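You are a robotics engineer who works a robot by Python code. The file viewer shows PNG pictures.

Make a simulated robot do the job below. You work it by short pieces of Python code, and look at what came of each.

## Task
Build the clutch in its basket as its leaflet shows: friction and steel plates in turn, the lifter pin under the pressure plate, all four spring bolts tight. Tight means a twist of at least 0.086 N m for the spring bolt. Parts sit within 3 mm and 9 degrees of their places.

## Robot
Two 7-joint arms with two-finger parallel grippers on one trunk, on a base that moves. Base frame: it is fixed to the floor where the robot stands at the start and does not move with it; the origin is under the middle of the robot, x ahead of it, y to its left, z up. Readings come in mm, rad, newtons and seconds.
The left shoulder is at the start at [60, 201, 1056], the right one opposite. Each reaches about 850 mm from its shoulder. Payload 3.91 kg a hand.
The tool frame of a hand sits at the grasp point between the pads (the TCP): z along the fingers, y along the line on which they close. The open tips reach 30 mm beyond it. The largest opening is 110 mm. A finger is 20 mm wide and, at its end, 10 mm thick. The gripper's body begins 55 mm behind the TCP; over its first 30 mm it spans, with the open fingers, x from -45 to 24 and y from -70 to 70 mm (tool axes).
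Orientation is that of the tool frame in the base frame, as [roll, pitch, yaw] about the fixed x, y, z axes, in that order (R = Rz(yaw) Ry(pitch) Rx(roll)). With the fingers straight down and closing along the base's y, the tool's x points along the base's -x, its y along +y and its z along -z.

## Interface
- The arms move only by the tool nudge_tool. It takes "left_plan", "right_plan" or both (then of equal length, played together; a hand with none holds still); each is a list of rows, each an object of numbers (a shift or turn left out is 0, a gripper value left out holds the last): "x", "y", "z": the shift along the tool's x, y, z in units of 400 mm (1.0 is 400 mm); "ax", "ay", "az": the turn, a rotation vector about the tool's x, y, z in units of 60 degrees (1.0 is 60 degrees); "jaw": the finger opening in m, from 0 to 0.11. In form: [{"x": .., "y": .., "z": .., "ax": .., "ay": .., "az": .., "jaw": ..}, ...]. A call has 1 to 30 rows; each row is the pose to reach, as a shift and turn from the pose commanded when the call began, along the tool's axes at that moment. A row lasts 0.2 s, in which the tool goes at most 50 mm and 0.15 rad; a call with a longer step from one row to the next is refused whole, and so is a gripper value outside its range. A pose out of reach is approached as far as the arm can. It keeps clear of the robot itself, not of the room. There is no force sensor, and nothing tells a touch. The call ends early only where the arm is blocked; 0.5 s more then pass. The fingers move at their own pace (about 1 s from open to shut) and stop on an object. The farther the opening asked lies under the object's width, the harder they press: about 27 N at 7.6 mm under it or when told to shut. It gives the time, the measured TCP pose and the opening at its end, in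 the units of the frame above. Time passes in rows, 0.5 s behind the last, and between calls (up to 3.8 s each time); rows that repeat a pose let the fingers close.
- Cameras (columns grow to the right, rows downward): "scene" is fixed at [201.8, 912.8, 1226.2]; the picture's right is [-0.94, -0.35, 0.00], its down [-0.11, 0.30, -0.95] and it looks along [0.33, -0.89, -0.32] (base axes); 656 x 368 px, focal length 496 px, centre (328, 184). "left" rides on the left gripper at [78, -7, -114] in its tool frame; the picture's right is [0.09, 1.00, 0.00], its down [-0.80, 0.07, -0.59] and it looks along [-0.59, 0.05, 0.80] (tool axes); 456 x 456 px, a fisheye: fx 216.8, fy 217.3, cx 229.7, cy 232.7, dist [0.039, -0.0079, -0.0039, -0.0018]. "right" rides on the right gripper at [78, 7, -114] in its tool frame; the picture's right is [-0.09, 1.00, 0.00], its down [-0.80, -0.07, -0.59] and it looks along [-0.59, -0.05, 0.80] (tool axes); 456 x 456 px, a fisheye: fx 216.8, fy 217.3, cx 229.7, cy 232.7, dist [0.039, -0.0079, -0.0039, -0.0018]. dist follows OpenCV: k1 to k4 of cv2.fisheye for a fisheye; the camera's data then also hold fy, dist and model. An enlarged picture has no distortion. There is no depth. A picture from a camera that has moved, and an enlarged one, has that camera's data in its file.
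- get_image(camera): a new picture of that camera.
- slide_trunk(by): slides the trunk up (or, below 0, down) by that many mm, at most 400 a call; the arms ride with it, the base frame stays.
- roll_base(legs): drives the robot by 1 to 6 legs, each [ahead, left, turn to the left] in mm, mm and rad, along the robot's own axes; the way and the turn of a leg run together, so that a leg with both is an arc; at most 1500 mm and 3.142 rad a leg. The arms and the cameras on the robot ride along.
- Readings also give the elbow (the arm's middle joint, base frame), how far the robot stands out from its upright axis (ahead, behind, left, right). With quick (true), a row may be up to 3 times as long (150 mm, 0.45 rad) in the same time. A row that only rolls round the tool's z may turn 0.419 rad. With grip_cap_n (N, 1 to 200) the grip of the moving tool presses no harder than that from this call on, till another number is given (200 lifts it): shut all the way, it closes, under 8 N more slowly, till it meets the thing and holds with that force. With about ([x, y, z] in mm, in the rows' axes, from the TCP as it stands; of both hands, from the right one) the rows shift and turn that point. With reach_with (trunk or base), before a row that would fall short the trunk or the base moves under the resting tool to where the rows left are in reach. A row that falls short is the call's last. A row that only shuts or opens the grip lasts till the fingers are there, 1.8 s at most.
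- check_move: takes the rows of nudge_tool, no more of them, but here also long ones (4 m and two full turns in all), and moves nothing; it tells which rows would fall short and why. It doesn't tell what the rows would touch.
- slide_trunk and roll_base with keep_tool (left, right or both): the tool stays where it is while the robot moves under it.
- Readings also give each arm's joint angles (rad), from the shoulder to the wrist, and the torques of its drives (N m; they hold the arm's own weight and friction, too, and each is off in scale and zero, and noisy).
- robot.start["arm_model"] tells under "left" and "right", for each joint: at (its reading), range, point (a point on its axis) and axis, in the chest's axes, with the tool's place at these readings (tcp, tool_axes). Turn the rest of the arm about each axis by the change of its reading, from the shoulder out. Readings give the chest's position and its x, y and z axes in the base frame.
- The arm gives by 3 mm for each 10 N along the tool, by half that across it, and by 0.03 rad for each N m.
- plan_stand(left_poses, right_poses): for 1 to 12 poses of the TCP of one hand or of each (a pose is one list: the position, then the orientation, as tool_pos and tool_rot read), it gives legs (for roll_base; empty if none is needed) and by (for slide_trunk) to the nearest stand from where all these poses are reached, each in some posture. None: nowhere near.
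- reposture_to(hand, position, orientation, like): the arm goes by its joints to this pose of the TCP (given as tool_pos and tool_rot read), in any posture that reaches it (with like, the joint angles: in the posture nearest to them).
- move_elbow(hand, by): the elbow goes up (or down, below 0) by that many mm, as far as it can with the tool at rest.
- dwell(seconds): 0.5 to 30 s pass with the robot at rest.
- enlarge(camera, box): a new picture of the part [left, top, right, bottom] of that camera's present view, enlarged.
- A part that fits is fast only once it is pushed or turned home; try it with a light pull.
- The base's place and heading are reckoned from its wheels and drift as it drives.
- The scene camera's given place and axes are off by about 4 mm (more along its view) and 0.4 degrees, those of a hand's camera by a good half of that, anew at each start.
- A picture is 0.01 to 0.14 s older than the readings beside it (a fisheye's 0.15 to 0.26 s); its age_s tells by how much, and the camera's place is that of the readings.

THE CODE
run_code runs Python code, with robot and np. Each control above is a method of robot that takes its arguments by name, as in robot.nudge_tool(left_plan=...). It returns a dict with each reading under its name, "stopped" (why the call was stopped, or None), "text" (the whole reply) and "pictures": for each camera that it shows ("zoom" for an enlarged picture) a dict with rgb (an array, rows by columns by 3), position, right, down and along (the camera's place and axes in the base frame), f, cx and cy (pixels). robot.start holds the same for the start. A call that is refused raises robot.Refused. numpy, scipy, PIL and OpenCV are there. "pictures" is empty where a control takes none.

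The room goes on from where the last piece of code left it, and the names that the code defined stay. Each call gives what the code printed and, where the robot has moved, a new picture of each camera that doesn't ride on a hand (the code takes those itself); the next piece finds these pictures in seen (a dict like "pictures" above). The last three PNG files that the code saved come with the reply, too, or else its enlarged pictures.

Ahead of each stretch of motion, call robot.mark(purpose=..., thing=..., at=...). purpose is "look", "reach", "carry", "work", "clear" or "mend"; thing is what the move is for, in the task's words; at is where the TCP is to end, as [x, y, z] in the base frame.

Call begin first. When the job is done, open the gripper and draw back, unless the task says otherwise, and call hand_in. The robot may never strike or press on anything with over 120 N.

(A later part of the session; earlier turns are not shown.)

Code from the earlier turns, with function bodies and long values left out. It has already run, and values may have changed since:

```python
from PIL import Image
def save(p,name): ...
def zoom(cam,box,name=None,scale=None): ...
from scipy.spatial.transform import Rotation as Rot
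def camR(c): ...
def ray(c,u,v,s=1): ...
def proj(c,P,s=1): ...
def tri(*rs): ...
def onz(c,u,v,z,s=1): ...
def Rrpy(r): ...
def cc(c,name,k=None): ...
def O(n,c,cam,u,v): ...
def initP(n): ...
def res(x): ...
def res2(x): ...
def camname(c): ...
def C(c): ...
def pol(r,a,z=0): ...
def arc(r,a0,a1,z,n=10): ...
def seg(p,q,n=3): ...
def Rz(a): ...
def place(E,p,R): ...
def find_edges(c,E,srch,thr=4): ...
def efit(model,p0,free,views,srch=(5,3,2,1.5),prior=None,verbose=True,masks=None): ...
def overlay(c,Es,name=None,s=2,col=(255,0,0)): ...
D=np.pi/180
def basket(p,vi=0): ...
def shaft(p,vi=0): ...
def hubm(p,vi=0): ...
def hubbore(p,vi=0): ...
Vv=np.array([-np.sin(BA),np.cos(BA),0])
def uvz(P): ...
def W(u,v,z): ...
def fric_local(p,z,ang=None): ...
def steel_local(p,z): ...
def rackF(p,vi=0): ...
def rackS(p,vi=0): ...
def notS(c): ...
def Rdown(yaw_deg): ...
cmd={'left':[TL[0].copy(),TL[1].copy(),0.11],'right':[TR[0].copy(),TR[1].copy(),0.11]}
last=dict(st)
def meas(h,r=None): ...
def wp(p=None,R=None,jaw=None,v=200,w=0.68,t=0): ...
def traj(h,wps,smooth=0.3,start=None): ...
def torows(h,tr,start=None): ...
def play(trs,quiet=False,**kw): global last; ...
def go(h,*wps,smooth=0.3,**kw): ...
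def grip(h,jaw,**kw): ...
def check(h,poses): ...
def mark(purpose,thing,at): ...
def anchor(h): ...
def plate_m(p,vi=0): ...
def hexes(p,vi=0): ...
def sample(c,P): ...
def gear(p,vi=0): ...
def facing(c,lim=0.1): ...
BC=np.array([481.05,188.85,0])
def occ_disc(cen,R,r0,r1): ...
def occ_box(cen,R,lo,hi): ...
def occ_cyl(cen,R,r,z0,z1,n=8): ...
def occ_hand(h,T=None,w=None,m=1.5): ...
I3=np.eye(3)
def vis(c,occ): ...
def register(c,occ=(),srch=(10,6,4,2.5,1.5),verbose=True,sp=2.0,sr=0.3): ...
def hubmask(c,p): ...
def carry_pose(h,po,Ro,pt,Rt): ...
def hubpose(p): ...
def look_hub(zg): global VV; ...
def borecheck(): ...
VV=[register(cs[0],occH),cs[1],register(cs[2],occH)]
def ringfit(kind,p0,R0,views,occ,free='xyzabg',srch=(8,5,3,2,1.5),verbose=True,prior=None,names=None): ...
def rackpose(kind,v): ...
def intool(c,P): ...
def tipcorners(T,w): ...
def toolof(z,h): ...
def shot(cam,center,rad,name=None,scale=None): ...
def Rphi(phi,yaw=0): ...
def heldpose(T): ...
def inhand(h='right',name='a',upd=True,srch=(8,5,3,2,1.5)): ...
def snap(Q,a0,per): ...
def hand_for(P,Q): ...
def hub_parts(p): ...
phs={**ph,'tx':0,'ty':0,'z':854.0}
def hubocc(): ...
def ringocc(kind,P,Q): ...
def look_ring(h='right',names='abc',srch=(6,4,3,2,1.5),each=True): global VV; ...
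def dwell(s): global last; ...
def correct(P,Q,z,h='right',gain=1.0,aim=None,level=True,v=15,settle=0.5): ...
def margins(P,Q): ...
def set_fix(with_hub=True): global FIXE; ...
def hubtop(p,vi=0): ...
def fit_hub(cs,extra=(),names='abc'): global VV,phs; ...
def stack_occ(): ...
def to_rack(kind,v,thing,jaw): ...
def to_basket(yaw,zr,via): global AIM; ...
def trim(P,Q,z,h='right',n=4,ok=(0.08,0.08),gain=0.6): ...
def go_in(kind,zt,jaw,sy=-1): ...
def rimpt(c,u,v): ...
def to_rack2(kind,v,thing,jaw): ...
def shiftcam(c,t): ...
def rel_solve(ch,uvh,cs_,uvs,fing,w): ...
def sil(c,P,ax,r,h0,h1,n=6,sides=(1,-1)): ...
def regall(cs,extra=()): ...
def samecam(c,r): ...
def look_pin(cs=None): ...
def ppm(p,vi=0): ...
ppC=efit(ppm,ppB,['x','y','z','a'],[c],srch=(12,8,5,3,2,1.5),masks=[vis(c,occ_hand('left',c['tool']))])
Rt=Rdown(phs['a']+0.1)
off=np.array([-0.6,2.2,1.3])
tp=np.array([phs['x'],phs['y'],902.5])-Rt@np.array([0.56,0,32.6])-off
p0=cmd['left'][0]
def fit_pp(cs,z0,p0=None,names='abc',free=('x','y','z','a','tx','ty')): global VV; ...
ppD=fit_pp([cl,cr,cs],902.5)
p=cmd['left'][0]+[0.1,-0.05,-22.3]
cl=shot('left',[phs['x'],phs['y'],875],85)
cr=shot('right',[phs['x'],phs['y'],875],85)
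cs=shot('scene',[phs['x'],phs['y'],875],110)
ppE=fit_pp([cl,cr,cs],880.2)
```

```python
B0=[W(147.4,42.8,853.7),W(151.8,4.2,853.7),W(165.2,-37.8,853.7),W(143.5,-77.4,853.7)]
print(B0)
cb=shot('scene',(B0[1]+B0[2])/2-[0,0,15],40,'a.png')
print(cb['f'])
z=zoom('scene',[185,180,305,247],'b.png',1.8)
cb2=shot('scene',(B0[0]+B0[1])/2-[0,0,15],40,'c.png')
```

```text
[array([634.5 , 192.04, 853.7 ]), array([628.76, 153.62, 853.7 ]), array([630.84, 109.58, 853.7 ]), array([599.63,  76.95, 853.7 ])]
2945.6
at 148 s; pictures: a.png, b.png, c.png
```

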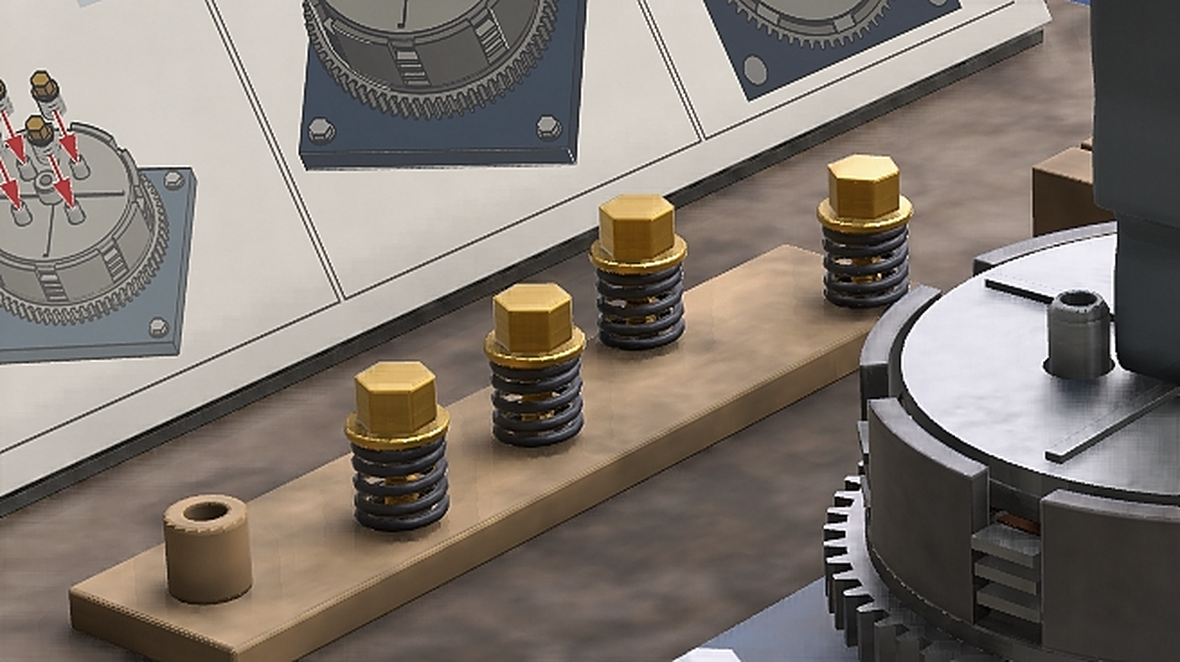

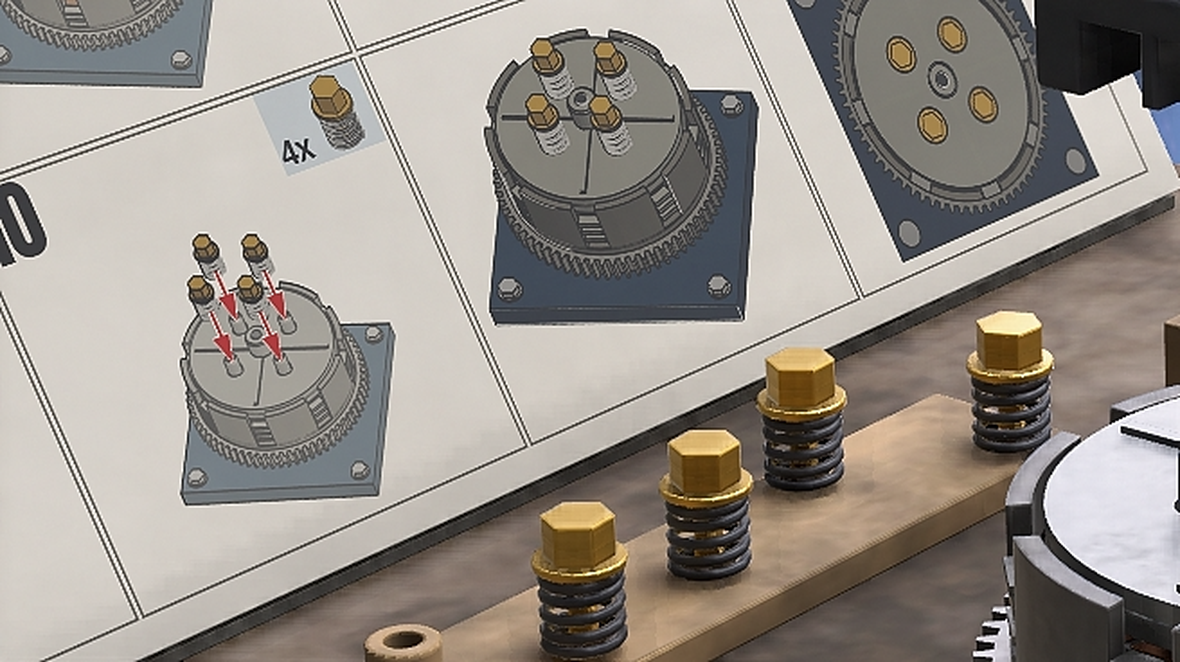

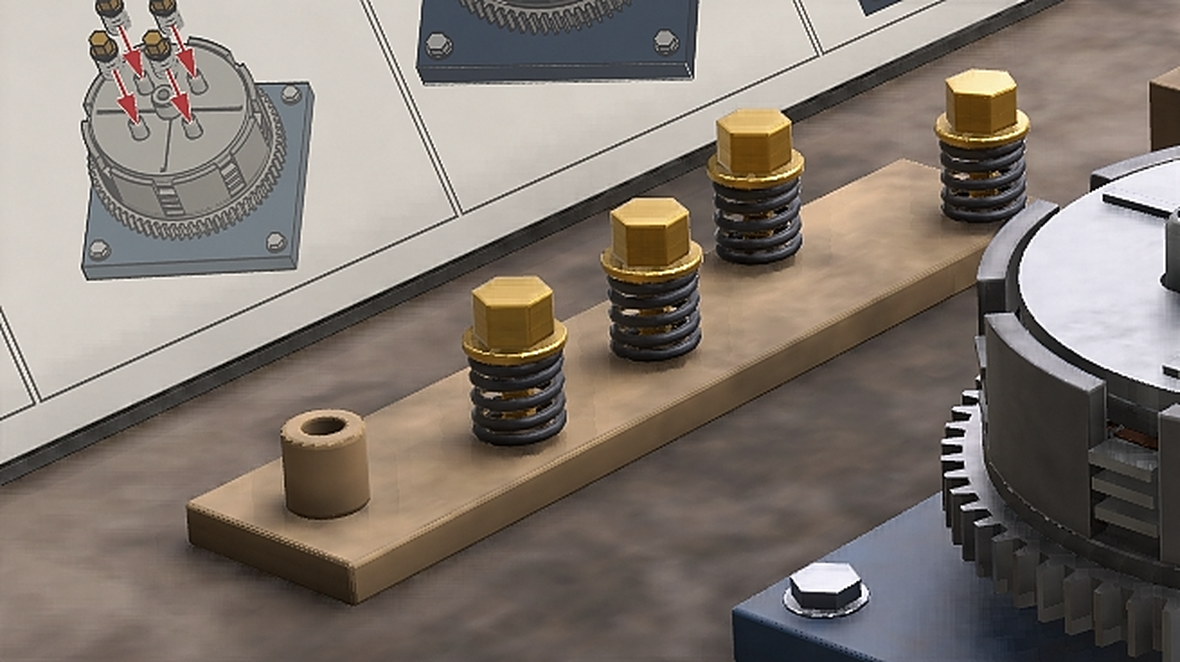

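```python
def bolt_edges(p,c,lower=True):
    """edges of a bolt head (top centre x,y,z; corner angle a; corner radius hr; height hh; washer rw) as seen from c"""
    cen=np.array([p['x'],p['y'],p['z']]); Rb=Rot.from_rotvec([p.get('tx',0)*D,p.get('ty',0)*D,0]).as_matrix(); E=[]
    a0=p.get('a_vis',p['a'])
    v=(c['position']-np.array([p.get('x_vis',p['x']),p.get('y_vis',p['y']),p['z']])); az=np.arctan2(v[1],v[0])
    for j in range(6):
        a=(p['a']+60*j)*D; av=(a0+60*j)*D
        E.append(seg(pol(p['hr'],a),pol(p['hr'],a+60*D),5)[1:4])
        if lower:
            f0=np.cos(av+30*D-az)>0.12; f1=np.cos(av-30*D-az)>0.12
            if f0 or f1: E.append(seg(pol(p['hr'],a,-1),pol(p['hr'],a,-p['hh']+1),5))
            if f0: E.append(seg(pol(p['hr'],a,-p['hh']),pol(p['hr'],a+60*D,-p['hh']),5)[1:4])
    if lower: E.append(arc(p['rw'],az-1.8,az+1.8,-p['hh']-p.get('hw',0.8),14)[[0,1,2,11,12,13]])
    return place(np.concatenate(E),cen,Rb)
def fit_bolt(views,p0,free=('x','y','a'),masks=None,angles=None,srch=(4,3,2,1.5),verbose=True):
    best=None
    for a in (angles if angles is not None else [p0['a']]):
        q=dict(p0,a=a,a_vis=a,x_vis=p0['x'],y_vis=p0['y'])
        q=efit(lambda p,vi:bolt_edges(p,views[vi]),q,list(free),views,srch=srch,masks=masks,verbose=False)
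        q['a_vis']=q['a']
        q=efit(lambda p,vi:bolt_edges(p,views[vi]),q,list(free),views,srch=(2,1.5),masks=masks,verbose=False)
        sc=0
        for vi,c in enumerate(views):
            E=bolt_edges(q,c); e,n,ok=find_edges(c,E,1.5); d=abs(((proj(c,E[:,0])-e)*n).sum(1))
            if masks and masks[vi] is not None: m=masks[vi](0,E[:,0]); d=d[m]; ok=ok[m]
            sc+=np.mean(ok*np.exp(-(d/.6)**2))/len(views)
        if best is None or sc>best[0]: best=(sc,q)
    q=best[1]
    if verbose: print({k:round(float(q[k]),2) for k in free},'score',round(best[0],2))
    for k in('a_vis','x_vis','y_vis'): q.pop(k)
    return q
BP=[]
for b in B0:
    q=fit_bolt([cb],dict(x=b[0],y=b[1],z=b[2],a=0,hr=7.5,hh=9.5,rw=9.3),free=('x','y','a','hr','hh','rw'),angles=range(0,60,10),srch=(6,4,3,2,1.5)); BP.append(q)
im=overlay(cb,[bolt_edges(q,cb) for q in BP],None,3)
Image.fromarray(im[200:950,500:1600]).save('a.png')
```

```text
{'x': 634.62, 'y': 192.05, 'a': 18.85, 'hr': 6.82, 'hh': 9.85, 'rw': 8.54} score 0.71
{'x': 628.53, 'y': 153.71, 'a': 20.35, 'hr': 7.0, 'hh': 8.99, 'rw': 8.9} score 0.69
{'x': 630.76, 'y': 109.39, 'a': 18.83, 'hr': 7.02, 'hh': 9.31, 'rw': 8.92} score 0.74
{'x': 599.46, 'y': 77.23, 'a': 9.48, 'hr': 6.94, 'hh': 9.61, 'rw': 8.55} score 0.71
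at 148 s; pictures: a.png
```

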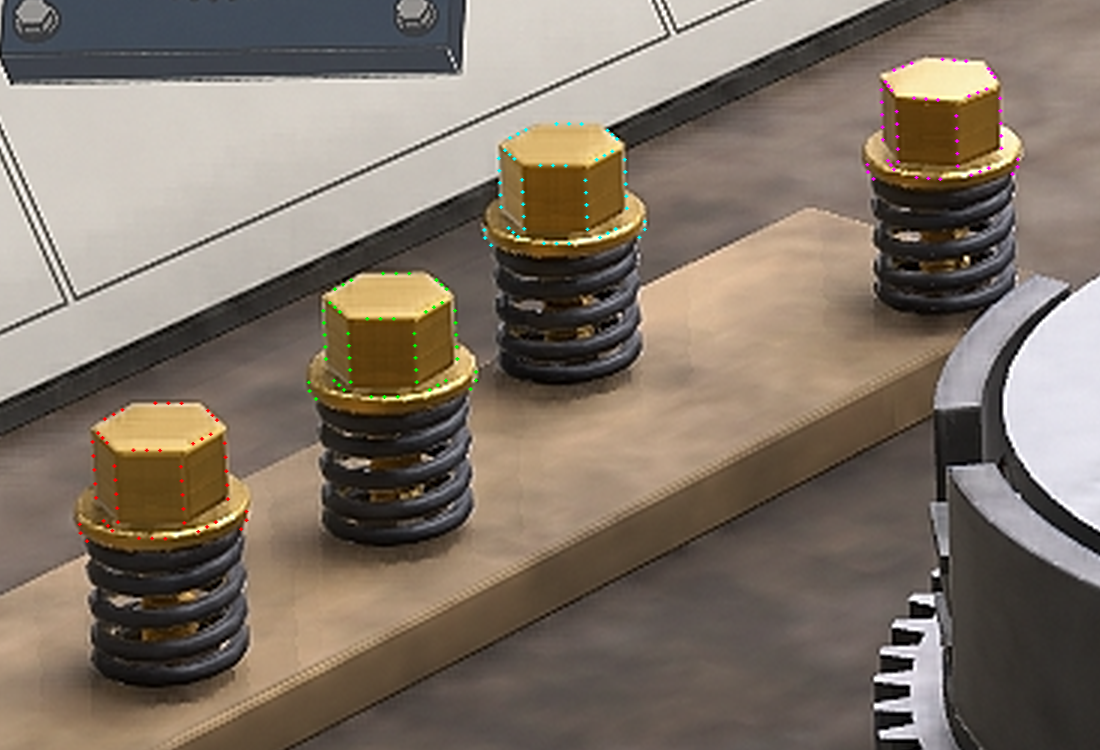

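```python
print(robot.start['arm_model']['left'])
for k in range(4):
    BP[k]=fit_bolt([cb],dict(BP[k],hr=6.93,hh=9.5,rw=8.9),free=('x','y','a'))
POST=[np.array([phs['x'],phs['y'],892.0])+pol(26.06,(phs['a']+45+90*k)*D) for k in range(4)]
print(POST)
b=np.array([BP[0]['x'],BP[0]['y'],880])
check('left',[(cmd['left'][0]+[0,0,30],cmd['left'][1]),(b+[0,0,30],Rdown(79)),(b,Rdown(79)),(b+[0,0,60],Rdown(100)),(POST[3]+[0,0,55],Rdown(160)),(POST[3]+[0,0,40],Rdown(160))])
# leaflet plane from the scene picture
g=robot.get_image(camera='scene')['pictures']['scene']; g['cam']='scene'; gs=C(g)
bl=onz(gs,150,270,819,1); print('leaflet bottom left',uvz(bl))
```

```text
{'at': [0.28222, -0.07016, -0.01361, 1.72177, -0.34051, 1.39434, -0.25168], 'range': [[-2.25147, 2.25147], [-1.46608, 2.05949], [-2.56563, 2.56563], [0.03491, 2.6529], [-2.86234, 2.86234], [-2.00713, 2.00713], [-3.00197, 3.00197]], 'point': [[58.9, 145.6, -150.8], [58.7, 200.7, 0.4], [51.7, 233.4, 96.2], [35.5, 309.9, 319.5], [130.7, 334.3, 302.1], [333.1, 386.4, 265.2], [333.2, 386.4, 195.2]], 'axis': [[-0.0012, 0.3422, 0.9396], [-0.2781, 0.9024, -0.3291], [0.0686, -0.323, -0.9439], [-0.291, 0.8985, -0.3286], [-0.9537, -0.2453, 0.1739], [-0.249, 0.9685, 0.0003], [-0.0014, -0.0007, 1.0]], 'slides': [False, False, False, False, False, False, False], 'tcp': [333.4, 386.5, 60.2], 'tool_axes': [[-1.0, 0.0001, -0.0014], [0.0001, 1.0, 0.0007], [0.0014, 0.0007, -1.0]]}
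{'x': 634.52, 'y': 192.1, 'a': 18.21} score 0.63
{'x': 628.71, 'y': 153.65, 'a': 21.1} score 0.61
{'x': 630.9, 'y': 109.28, 'a': 19.6} score 0.71
{'x': 599.44, 'y': 77.26, 'a': 9.48} score 0.67
[array([503.  , 202.09, 892.  ]), array([467.16, 210.71, 892.  ]), array([458.54, 174.88, 892.  ]), array([494.37, 166.25, 892.  ])]
every row is in reach
leaflet bottom left [222.94 193.13 819.  ]
at 148 s; pictures: scene
```

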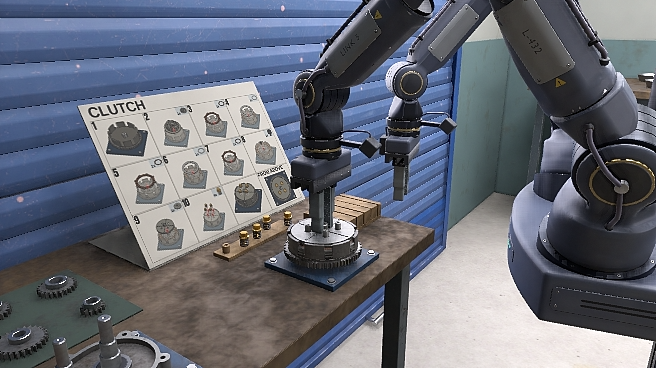

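```python
o,d=ray(gs,79,105); t=(193-uvz(o)[1])/(d@Vv); print('leaflet top left',uvz(o+d*t))
p=cmd['left'][0]+[0,0,-1.6]
mark('carry','pressure plate',p)
go('left',wp(p,v=20),smooth=0.1)
mark('clear','pressure plate',p+[0,0,32])
go('left',wp(jaw=0.026,t=0.2),wp(t=0.5),wp(p+[0,0,32],v=90),smooth=0.2)
offb=np.array([1.0,2.3,2.3])
hb=np.array([BP[0]['x'],BP[0]['y'],853.7+30+7])-offb
mark('reach','spring bolt',hb+[0,0,-15])
p1=cmd['left'][0]
go('left',wp(p1+(hb-p1)*[.6,.6,0]+[0,0,2],Rdown(40),v=150),wp(hb+[0,0,14],Rdown(73),v=150),wp(hb,Rdown(78.5),0.024,v=50),smooth=0.4)
dwell(0.6)
bc=np.array([BP[0]['x'],BP[0]['y'],853.7])
cl=shot('left',bc,35,'a.png'); cs=shot('scene',bc+[0,0,5],40,'b.png'); cs2=shot('scene',[phs['x'],phs['y'],875],110,'c.png')
```

```text
leaflet top left [ 367.52  193.   1086.13]
left t 148.6 pos [481.6 188.  911.9] err [-0.41  1.9   2.  ] rot err deg [-0.16 -0.02 -0.41] jaw 17.2 q [-0.07  0.63  0.02  1.72 -0.47  0.88  0.16]
left t 151.5 pos [480.9 187.2 942.6] err [-1.11  1.1   0.7 ] rot err deg [-0.22 -0.3  -0.18] jaw 25.4 q [-0.09  0.57  0.03  1.71 -0.45  0.95  0.15]
left t 155.0 pos [633.8 192.2 890.7] err [0.28 2.4  2.3 ] rot err deg [-0.05 -0.26 -0.09] jaw 23.7 q [-0.17  1.05 -0.29  0.98 -0.1   1.13  1.44]
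at 156 s; pictures: scene, a.png, b.png, c.png
```

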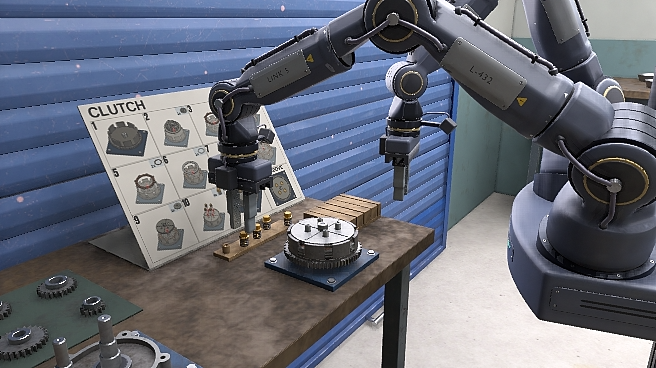

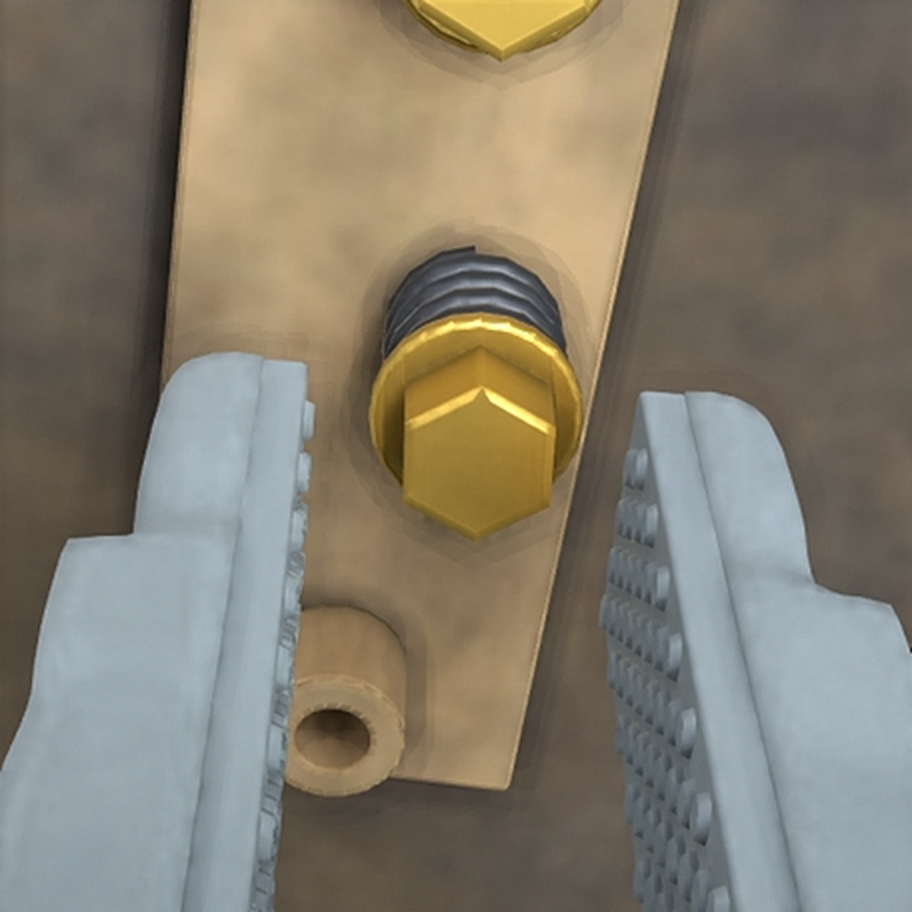

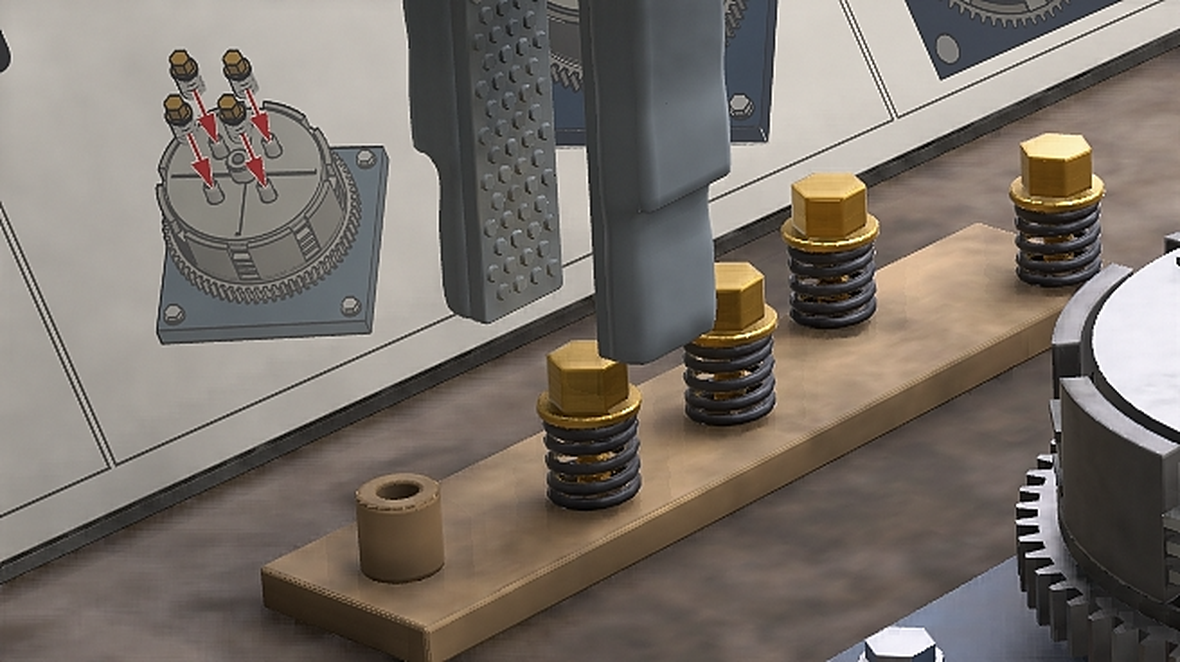

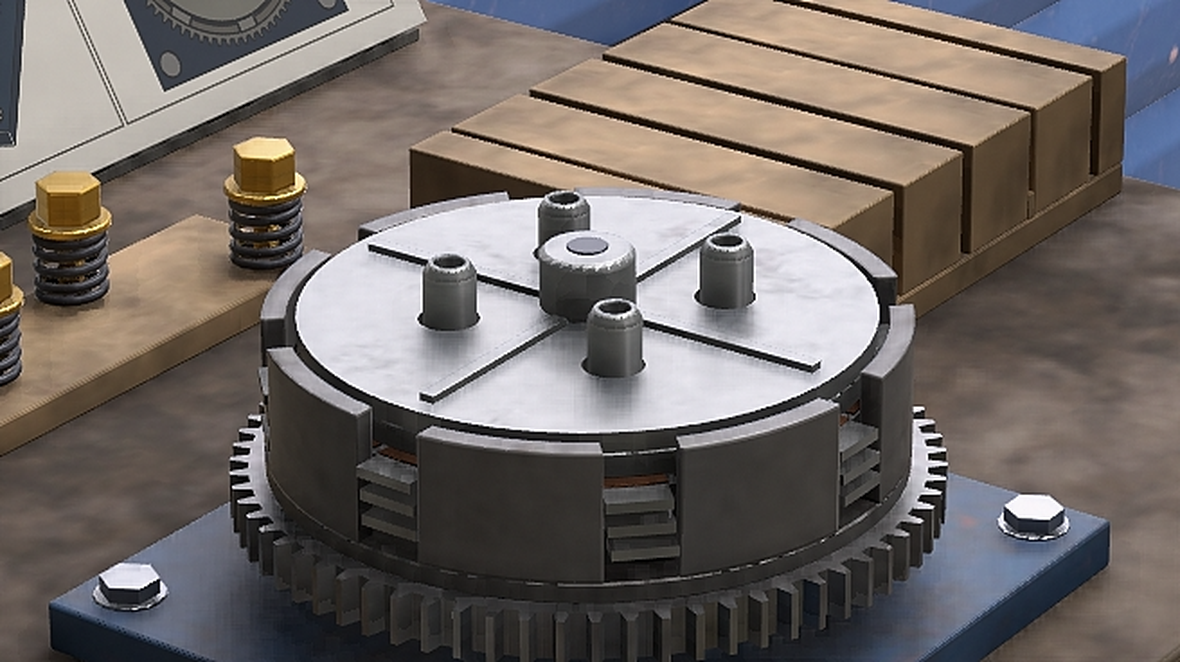

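```python
mh=[vis(cl,occ_hand('left',cl['tool'],m=.5))]
q=fit_bolt([cl],dict(BP[0]),free=('x','y','a','hr','hh'),masks=mh,srch=(14,9,5,3,2))
P=np.array([q['x'],q['y'],q['z']]); print(intool(cl,P), cl['tool'][0], 'tool yaw',np.degrees(np.arctan2(-cl['tool'][1][1,0],-cl['tool'][1][0,0])))
overlay(cl,[bolt_edges(q,cl),tipcorners(cl['tool'],23.7)],'a.png')
P2,c2=rel_solve(cl,proj(cl,P,2)[0],cs,proj(cs,bc,1.8)[0],[((-1,-1),(485,323)),((1,-1),(562,293)),((-1,1),(600,357))],23.7)
def fing_edges(T,w,c,xw=9.5,pad=0.7,zt=30):
    E=[]; o=(c['position']-T[0])@T[1]
    for sy in(1,-1):
        y=sy*(w/2+pad); inner=(o[1]-y)*sy<0
        for sx in(1,-1):
            if inner or (o[0]-sx*xw)*sx>0: E.append(seg([sx*xw,y,zt-24],[sx*xw,y,zt-2],10))
            if (o[0]-sx*xw)*sx>0: E.append(seg([sx*xw,y+sy*.3,zt],[sx*xw,y+sy*4,zt],3))
        if inner: E.append(seg([-xw+2,y,zt],[xw-2,y,zt],8))
    return place(np.concatenate(E),T[0],T[1])
overlay(cs,[fing_edges(c2['tool'],23.7,cs),bolt_edges(BP[0],cs)],'b.png',1.8)
```

```text
{'x': 632.39, 'y': 191.8, 'a': 22.18, 'hr': 6.99, 'hh': 13.65} score 0.5
[-1.15  1.51 36.71] [633.55 190.39 890.41] tool yaw 78.04747822099387
shift [ 1.92  1.64 -0.92] pt [146.95  43.43 854.05] in tool [-0.48  1.44 35.44] res [ 0.13 -0.08 -0.32 -0.07  1.28  1.1  -0.61  0.97  1.15  0.24 -1.88 -0.36  0.56]
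at 156 s; pictures: a.png, b.png
```

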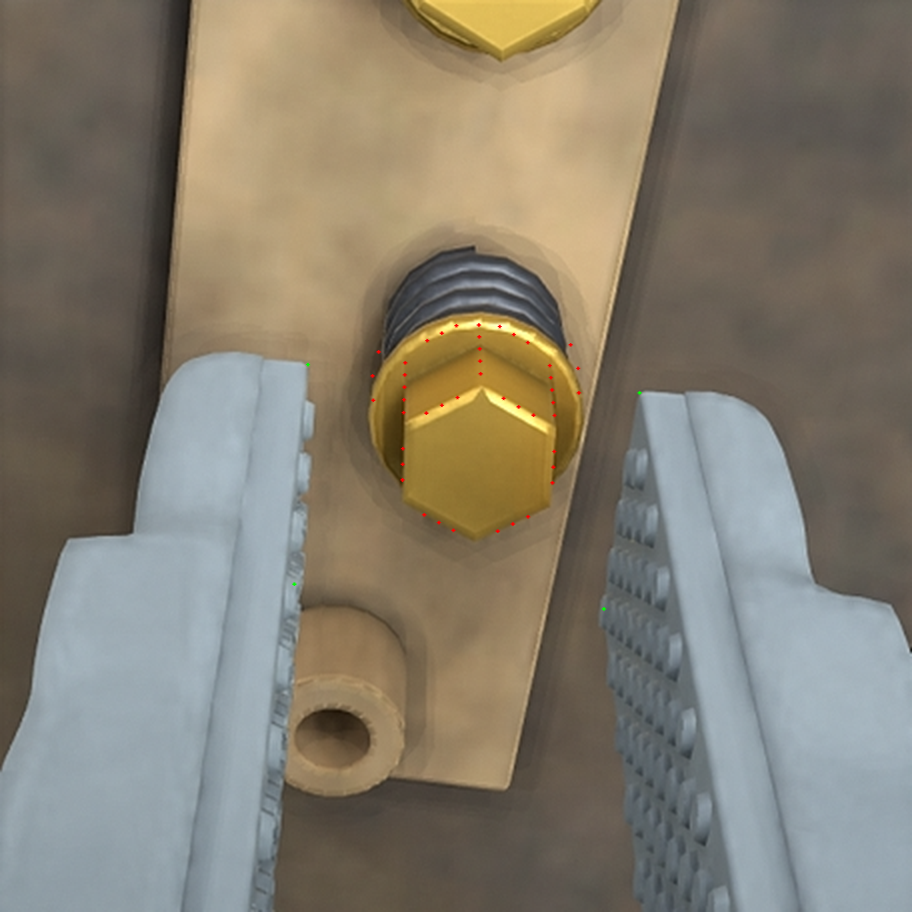

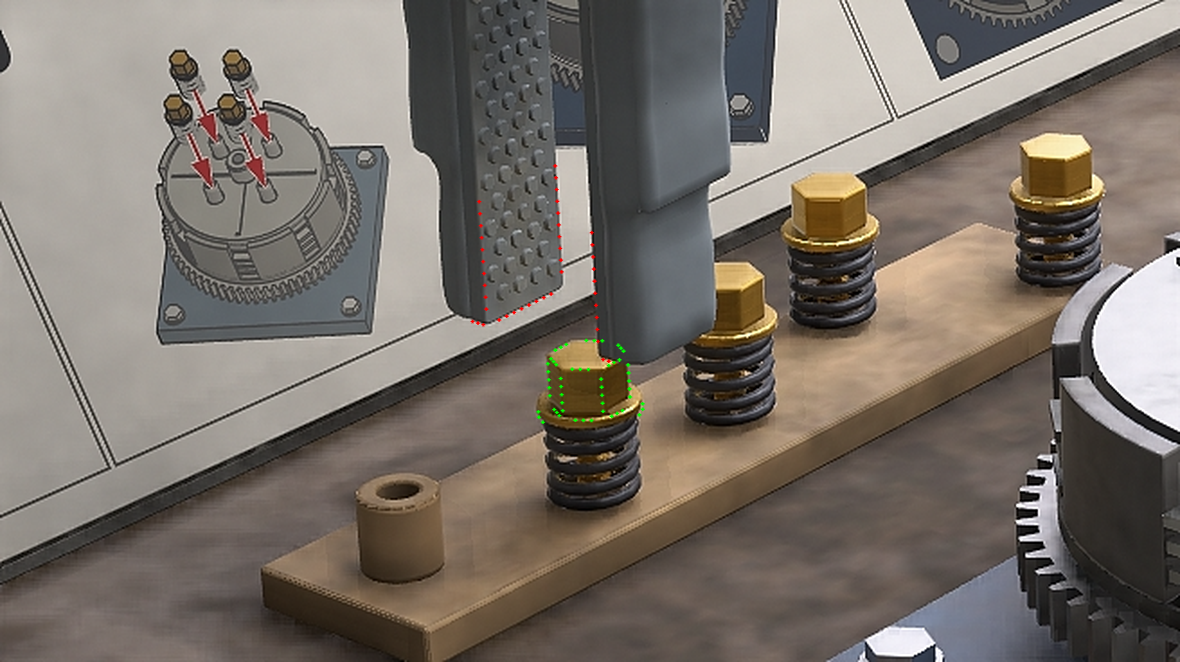

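```python
def bolt_edges(p,c,lower=True):
    cen=np.array([p['x'],p['y'],p['z']]); Rb=Rot.from_rotvec([p.get('tx',0)*D,p.get('ty',0)*D,0]).as_matrix(); E=[]
    a0=p.get('a_vis',p['a']); ch=p.get('ch',0.5); hr=p['hr']; hi=hr-ch/0.866
    v=(c['position']-np.array([p.get('x_vis',p['x']),p.get('y_vis',p['y']),p['z']])); az=np.arctan2(v[1],v[0]); el=np.arctan2(v[2],np.hypot(v[0],v[1]))
    near=c['f']/np.linalg.norm(v)>4.5
    for j in range(6):
        a=(p['a']+60*j)*D; av=(a0+60*j)*D; cf=np.cos(av+30*D-az)
        f0=cf>0.15; f1=np.cos(av-30*D-az)>0.15
        chv=cf*np.cos(el)+np.sin(el)>0.05     # chamfer faces the camera
        if near and f0: E.append(seg(pol(hi,a),pol(hi,a+60*D),6)[1:5]); E.append(seg(pol(hr,a,-ch),pol(hr,a+60*D,-ch),6)[1:5])
        elif f0: E.append(seg(pol((hi+hr)/2,a,-ch/2),pol((hi+hr)/2,a+60*D,-ch/2),6)[1:5])
        elif chv: E.append(seg(pol(hr,a,-ch),pol(hr,a+60*D,-ch),6)[1:5])
        else: E.append(seg(pol(hi,a),pol(hi,a+60*D),6)[1:5])
        g0=cf>0; g1=np.cos(av-30*D-az)>0
        if g0 or g1: E.append(seg(pol(hr,a,-1.5),pol(hr,a,-p['hh']+1.5),5))
        if f0: E.append(seg(pol(hr,a,-p['hh']),pol(hr,a+60*D,-p['hh']),6)[1:5])
    E.append(arc(p['rw'],az-1.9,az-1.2,-p['hh']-0.8,4)); E.append(arc(p['rw'],az+1.2,az+1.9,-p['hh']-0.8,4))
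    if near: E.append(arc(p['rw'],az-1.1,az+1.1,-p['hh']-p.get('hw',1.2),10))
    return place(np.concatenate(E),cen,Rb)
q=fit_bolt([cl],dict(q,hh=9,hr=6.95,ch=.5,hw=1.2,a=20),free=('x','y','a','hr','hh','ch','rw'),masks=mh,srch=(3,2,2))
overlay(cl,[bolt_edges(q,cl)],'a.png')
BM={k:q[k] for k in('hr','hh','ch','rw','hw')}
for k in range(4): BP[k]=fit_bolt([cb],dict(BP[k],**BM),free=('x','y','a'))
im=overlay(cb,[bolt_edges(b,cb) for b in BP],None,3)
Image.fromarray(im[200:950,500:1600]).save('b.png')
```

```text
{'x': 632.39, 'y': 192.04, 'a': 22.32, 'hr': 6.96, 'hh': 8.48, 'ch': 0.55, 'rw': 9.06} score 0.76
{'x': 634.98, 'y': 191.52, 'a': 18.76} score 0.67
{'x': 629.22, 'y': 152.89, 'a': 22.19} score 0.64
{'x': 631.4, 'y': 108.42, 'a': 19.71} score 0.61
{'x': 599.84, 'y': 76.36, 'a': 9.16} score 0.62
at 156 s; pictures: a.png, b.png
```

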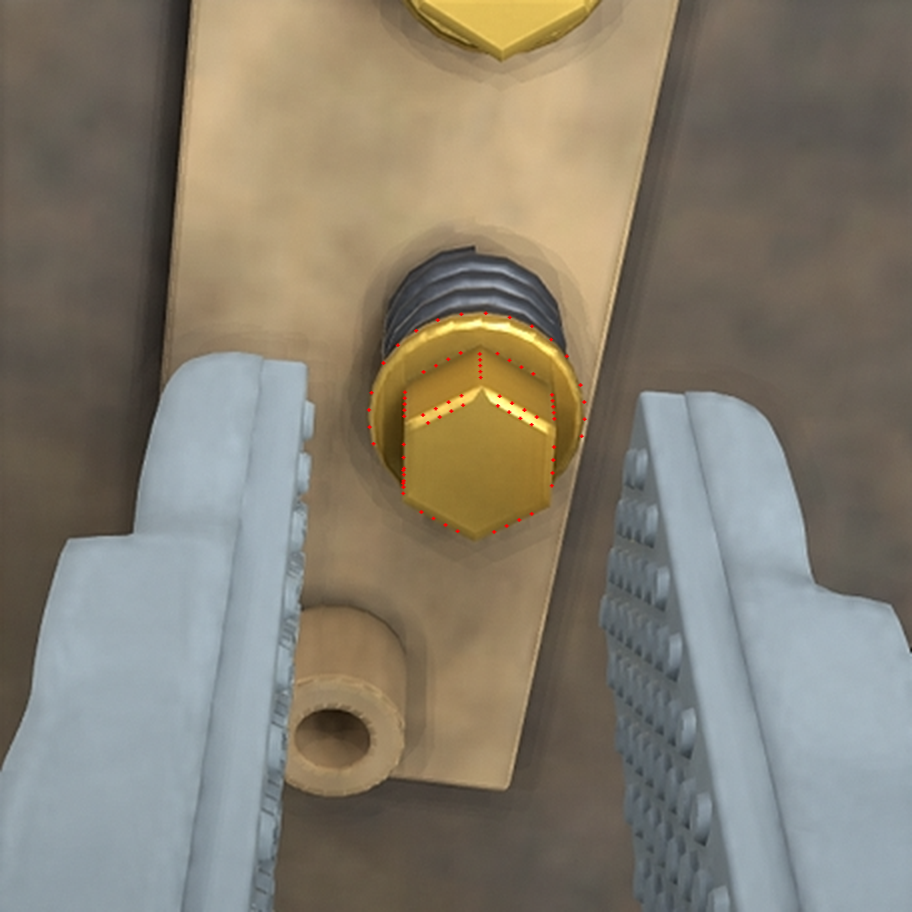

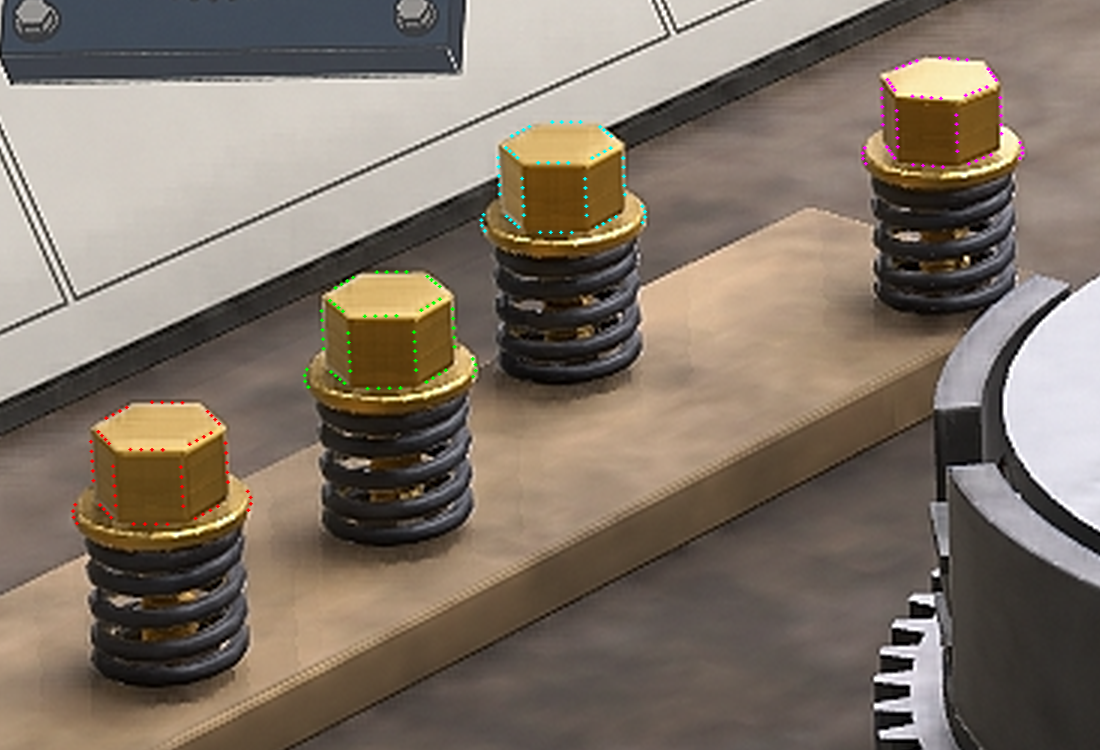

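```python
def fit_rel(ch,cs_,qh,qs,w,name='b.png',extra=()):
    """qh: bolt fitted in the hand picture, qs: in the scene picture; solves the tool's shift with the finger edges in the scene picture"""
    Ph=np.array([qh['x'],qh['y'],qh['z']]); Ps=np.array([qs['x'],qs['y'],qs['z']])
    dh=Ph-ch['position']; dh/=np.linalg.norm(dh); ds=Ps-cs_['position']; ds/=np.linalg.norm(ds)
    T=ch['tool']
    def tl(p): return (T[0]+(Ps+p['s']*ds)-(Ph+p['h']*dh),T[1])
    def mod(p,vi): return fing_edges(tl(p),w,cs_)
    msk=vis(cs_,occ_hand(ch['cam'],tl(dict(s=0,h=0)),w+3.5,m=-1.2)[:2]+list(extra))
    best=None
    for h0 in(-1.5,0,1.5):
        p=efit(mod,dict(s=0,h=h0),['s','h'],[cs_],srch=(3,2,1.5),prior=dict(s=.7,h=3),masks=[msk],verbose=False)
        E=mod(p,0); e,n,ok=find_edges(cs_,E,1.5); d=abs(((proj(cs_,E[:,0])-e)*n).sum(1)); m=msk(0,E[:,0]); sc=np.mean((ok*np.exp(-(d/.6)**2))[m])
        if best is None or sc>best[0]: best=(sc,p)
    sc,p=best; T2=tl(p); rel=(Ps+p['s']*ds-T2[0])@T[1]
    if name: overlay(cs_,[mod(p,0)[msk(0,mod(p,0)[:,0])],bolt_edges(qs,cs_)],name,1.8)
    print('score %.2f'%sc,{k:round(float(v),2) for k,v in p.items()},'bolt top in tool',rel,'true-cmd',T2[0]-cmd[ch['cam']][0]); return rel,T2
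def toolyaw(T): return np.degrees(np.arctan2(-T[1][1,0],-T[1][0,0]))
rel,T2=fit_rel(cl,cs,q,BP[0],23.7)
```

```text
score 0.70 {'s': -0.02, 'h': -1.65} bolt top in tool [-0.63  1.45 35.25] true-cmd [2.67 0.85 0.56]
at 156 s; pictures: b.png
```

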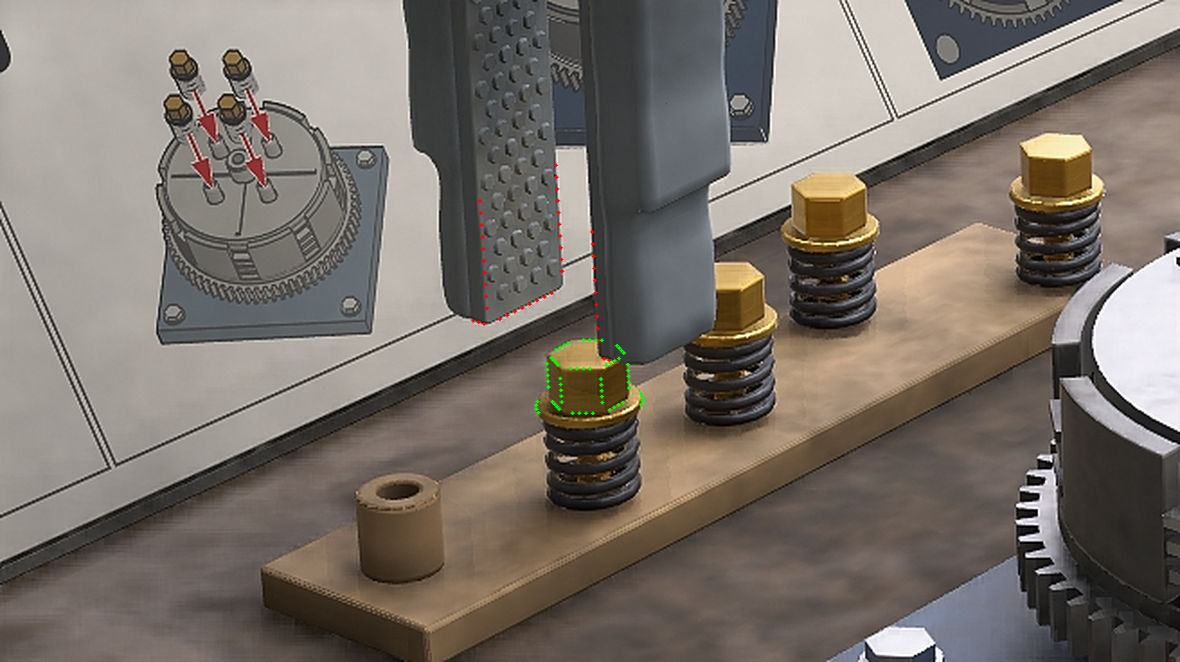

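```python
p=cmd['left'][0]+cmd['left'][1]@np.array([0.8*rel[0],0.8*rel[1],rel[2]-22.4])
mark('reach','spring bolt',p)
go('left',wp(p,Rdown(82),0.020,v=40))
dwell(0.5)
cl=shot('left',bc,35); cs=shot('scene',bc+[0,0,5],40)
q=fit_bolt([cl],dict(q),free=('x','y','a'),masks=[vis(cl,occ_hand('left',cl['tool'],m=.5))],srch=(14,9,5,3,2))
print(intool(cl,[q['x'],q['y'],q['z']]),toolyaw(cl['tool']))
overlay(cl,[bolt_edges(q,cl)],'a.png')
rel,T2=fit_rel(cl,cs,q,BP[0],last['left_grip_width'],extra=[occ_cyl(bc,I3,7,-9,0,6)])
```

```text
left t 156.8 pos [633.7 192.6 876.8] err [1.22 2.07 1.25] rot err deg [ 0.14 -0.23 -0.03] jaw 20.4 q [-0.17  1.07 -0.31  1.   -0.09  1.09  1.5 ]
{'x': 633.54, 'y': 192.08, 'a': 22.02} score 0.58
[-1.73 -0.15 24.78] 81.75856433024273
score 0.59 {'s': -0.03, 'h': -3.03} bolt top in tool [-0.24 -0.33 22.15] true-cmd [2.1  0.82 0.31]
at 157 s; pictures: scene, a.png, b.png
```

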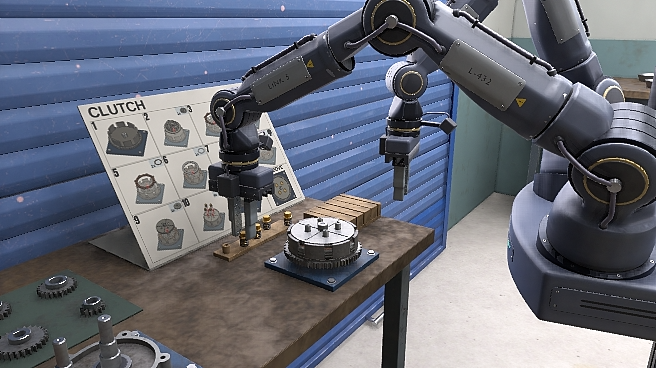

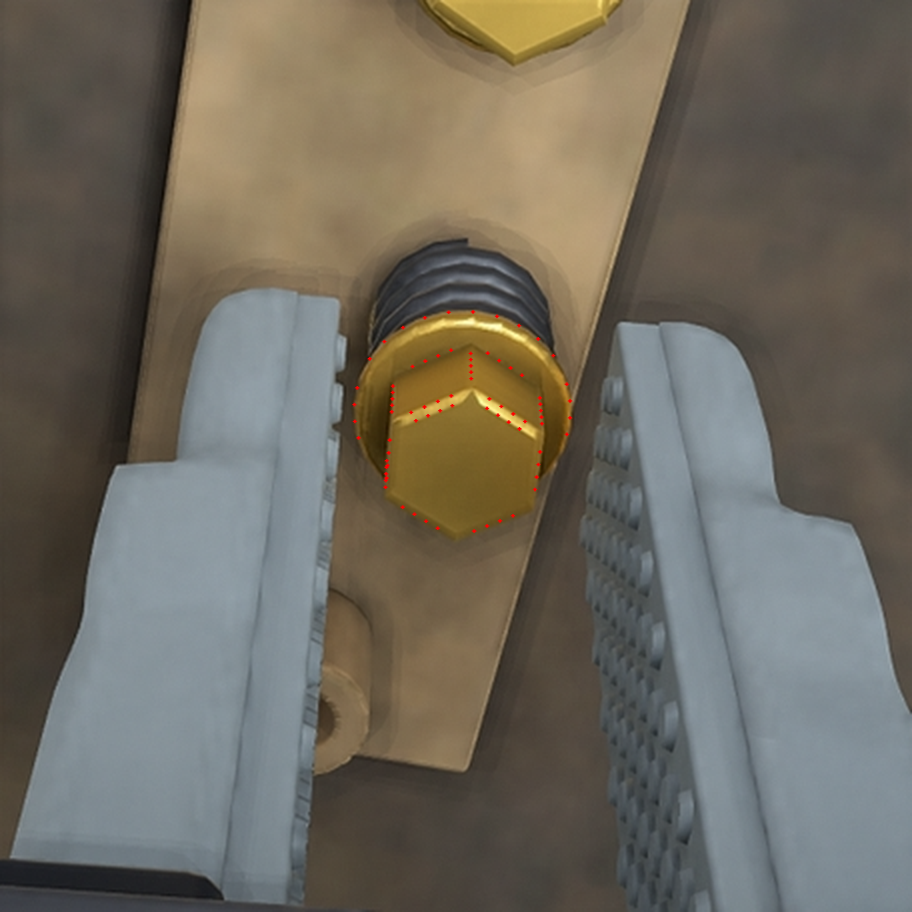

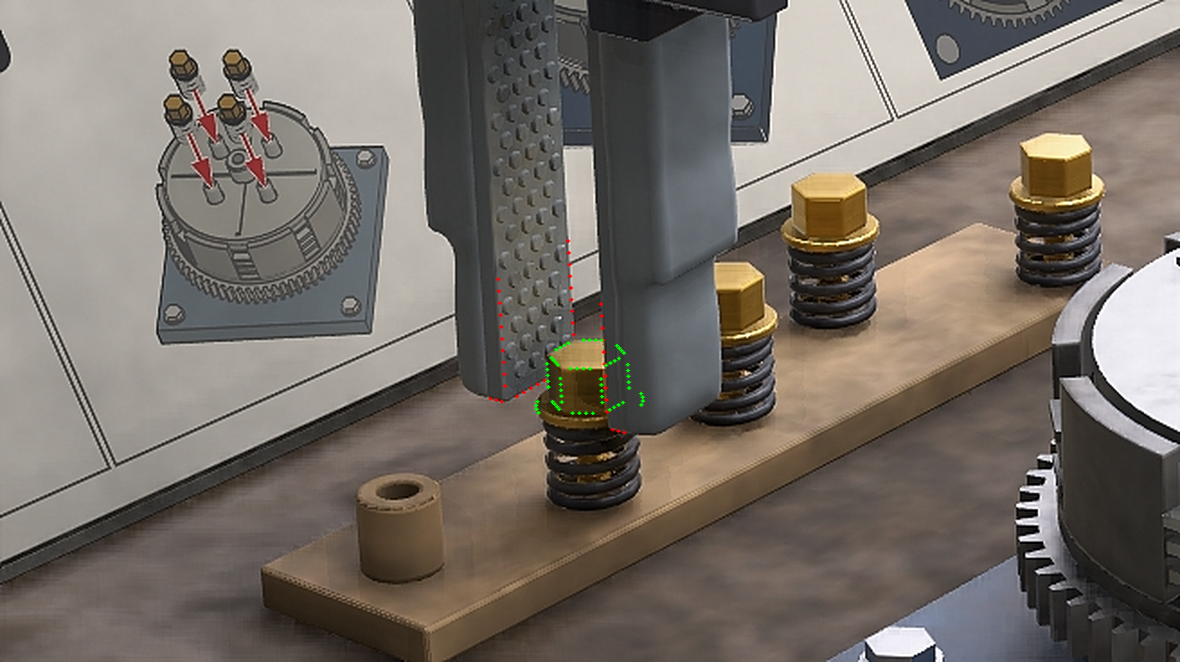

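```python
grip('left',0.0)
tp=POST[3]+[0,0,62]-np.array([-0.2,1.8,0.5])
mark('carry','spring bolt',tp+[0,0,-22])
p0=cmd['left'][0]
go('left',wp(p0+[0,0,20],v=60),wp(p0+(tp-p0)*[.35,.35,0]+[0,0,88],Rdown(100),v=160),wp(tp+[0,0,8],Rdown(125),v=150),wp(tp,v=40),smooth=0.4)
dwell(0.6)
cl=shot('left',[phs['x'],phs['y'],880],85,'a.png'); cr=shot('right',POST[3]+[0,0,10],35,'b.png'); cs=shot('scene',POST[3]+[0,0,8],40,'c.png')
```

```text
left t 158.7 pos [632.3 192.4 878.1] err [-0.18  1.87  2.55] rot err deg [ 0.04 -0.1  -0.03] jaw 10.7 q [-0.17  1.07 -0.31  1.   -0.09  1.1   1.49]
left t 161.4 pos [495.2 165.3 955.2] err [0.63 0.85 1.7 ] rot err deg [-0.2  -0.32 -0.23] jaw 10.7 q [-0.52  0.66 -0.52  1.64 -0.04  0.94  2.29]
at 162 s; pictures: scene, a.png, b.png, c.png
```

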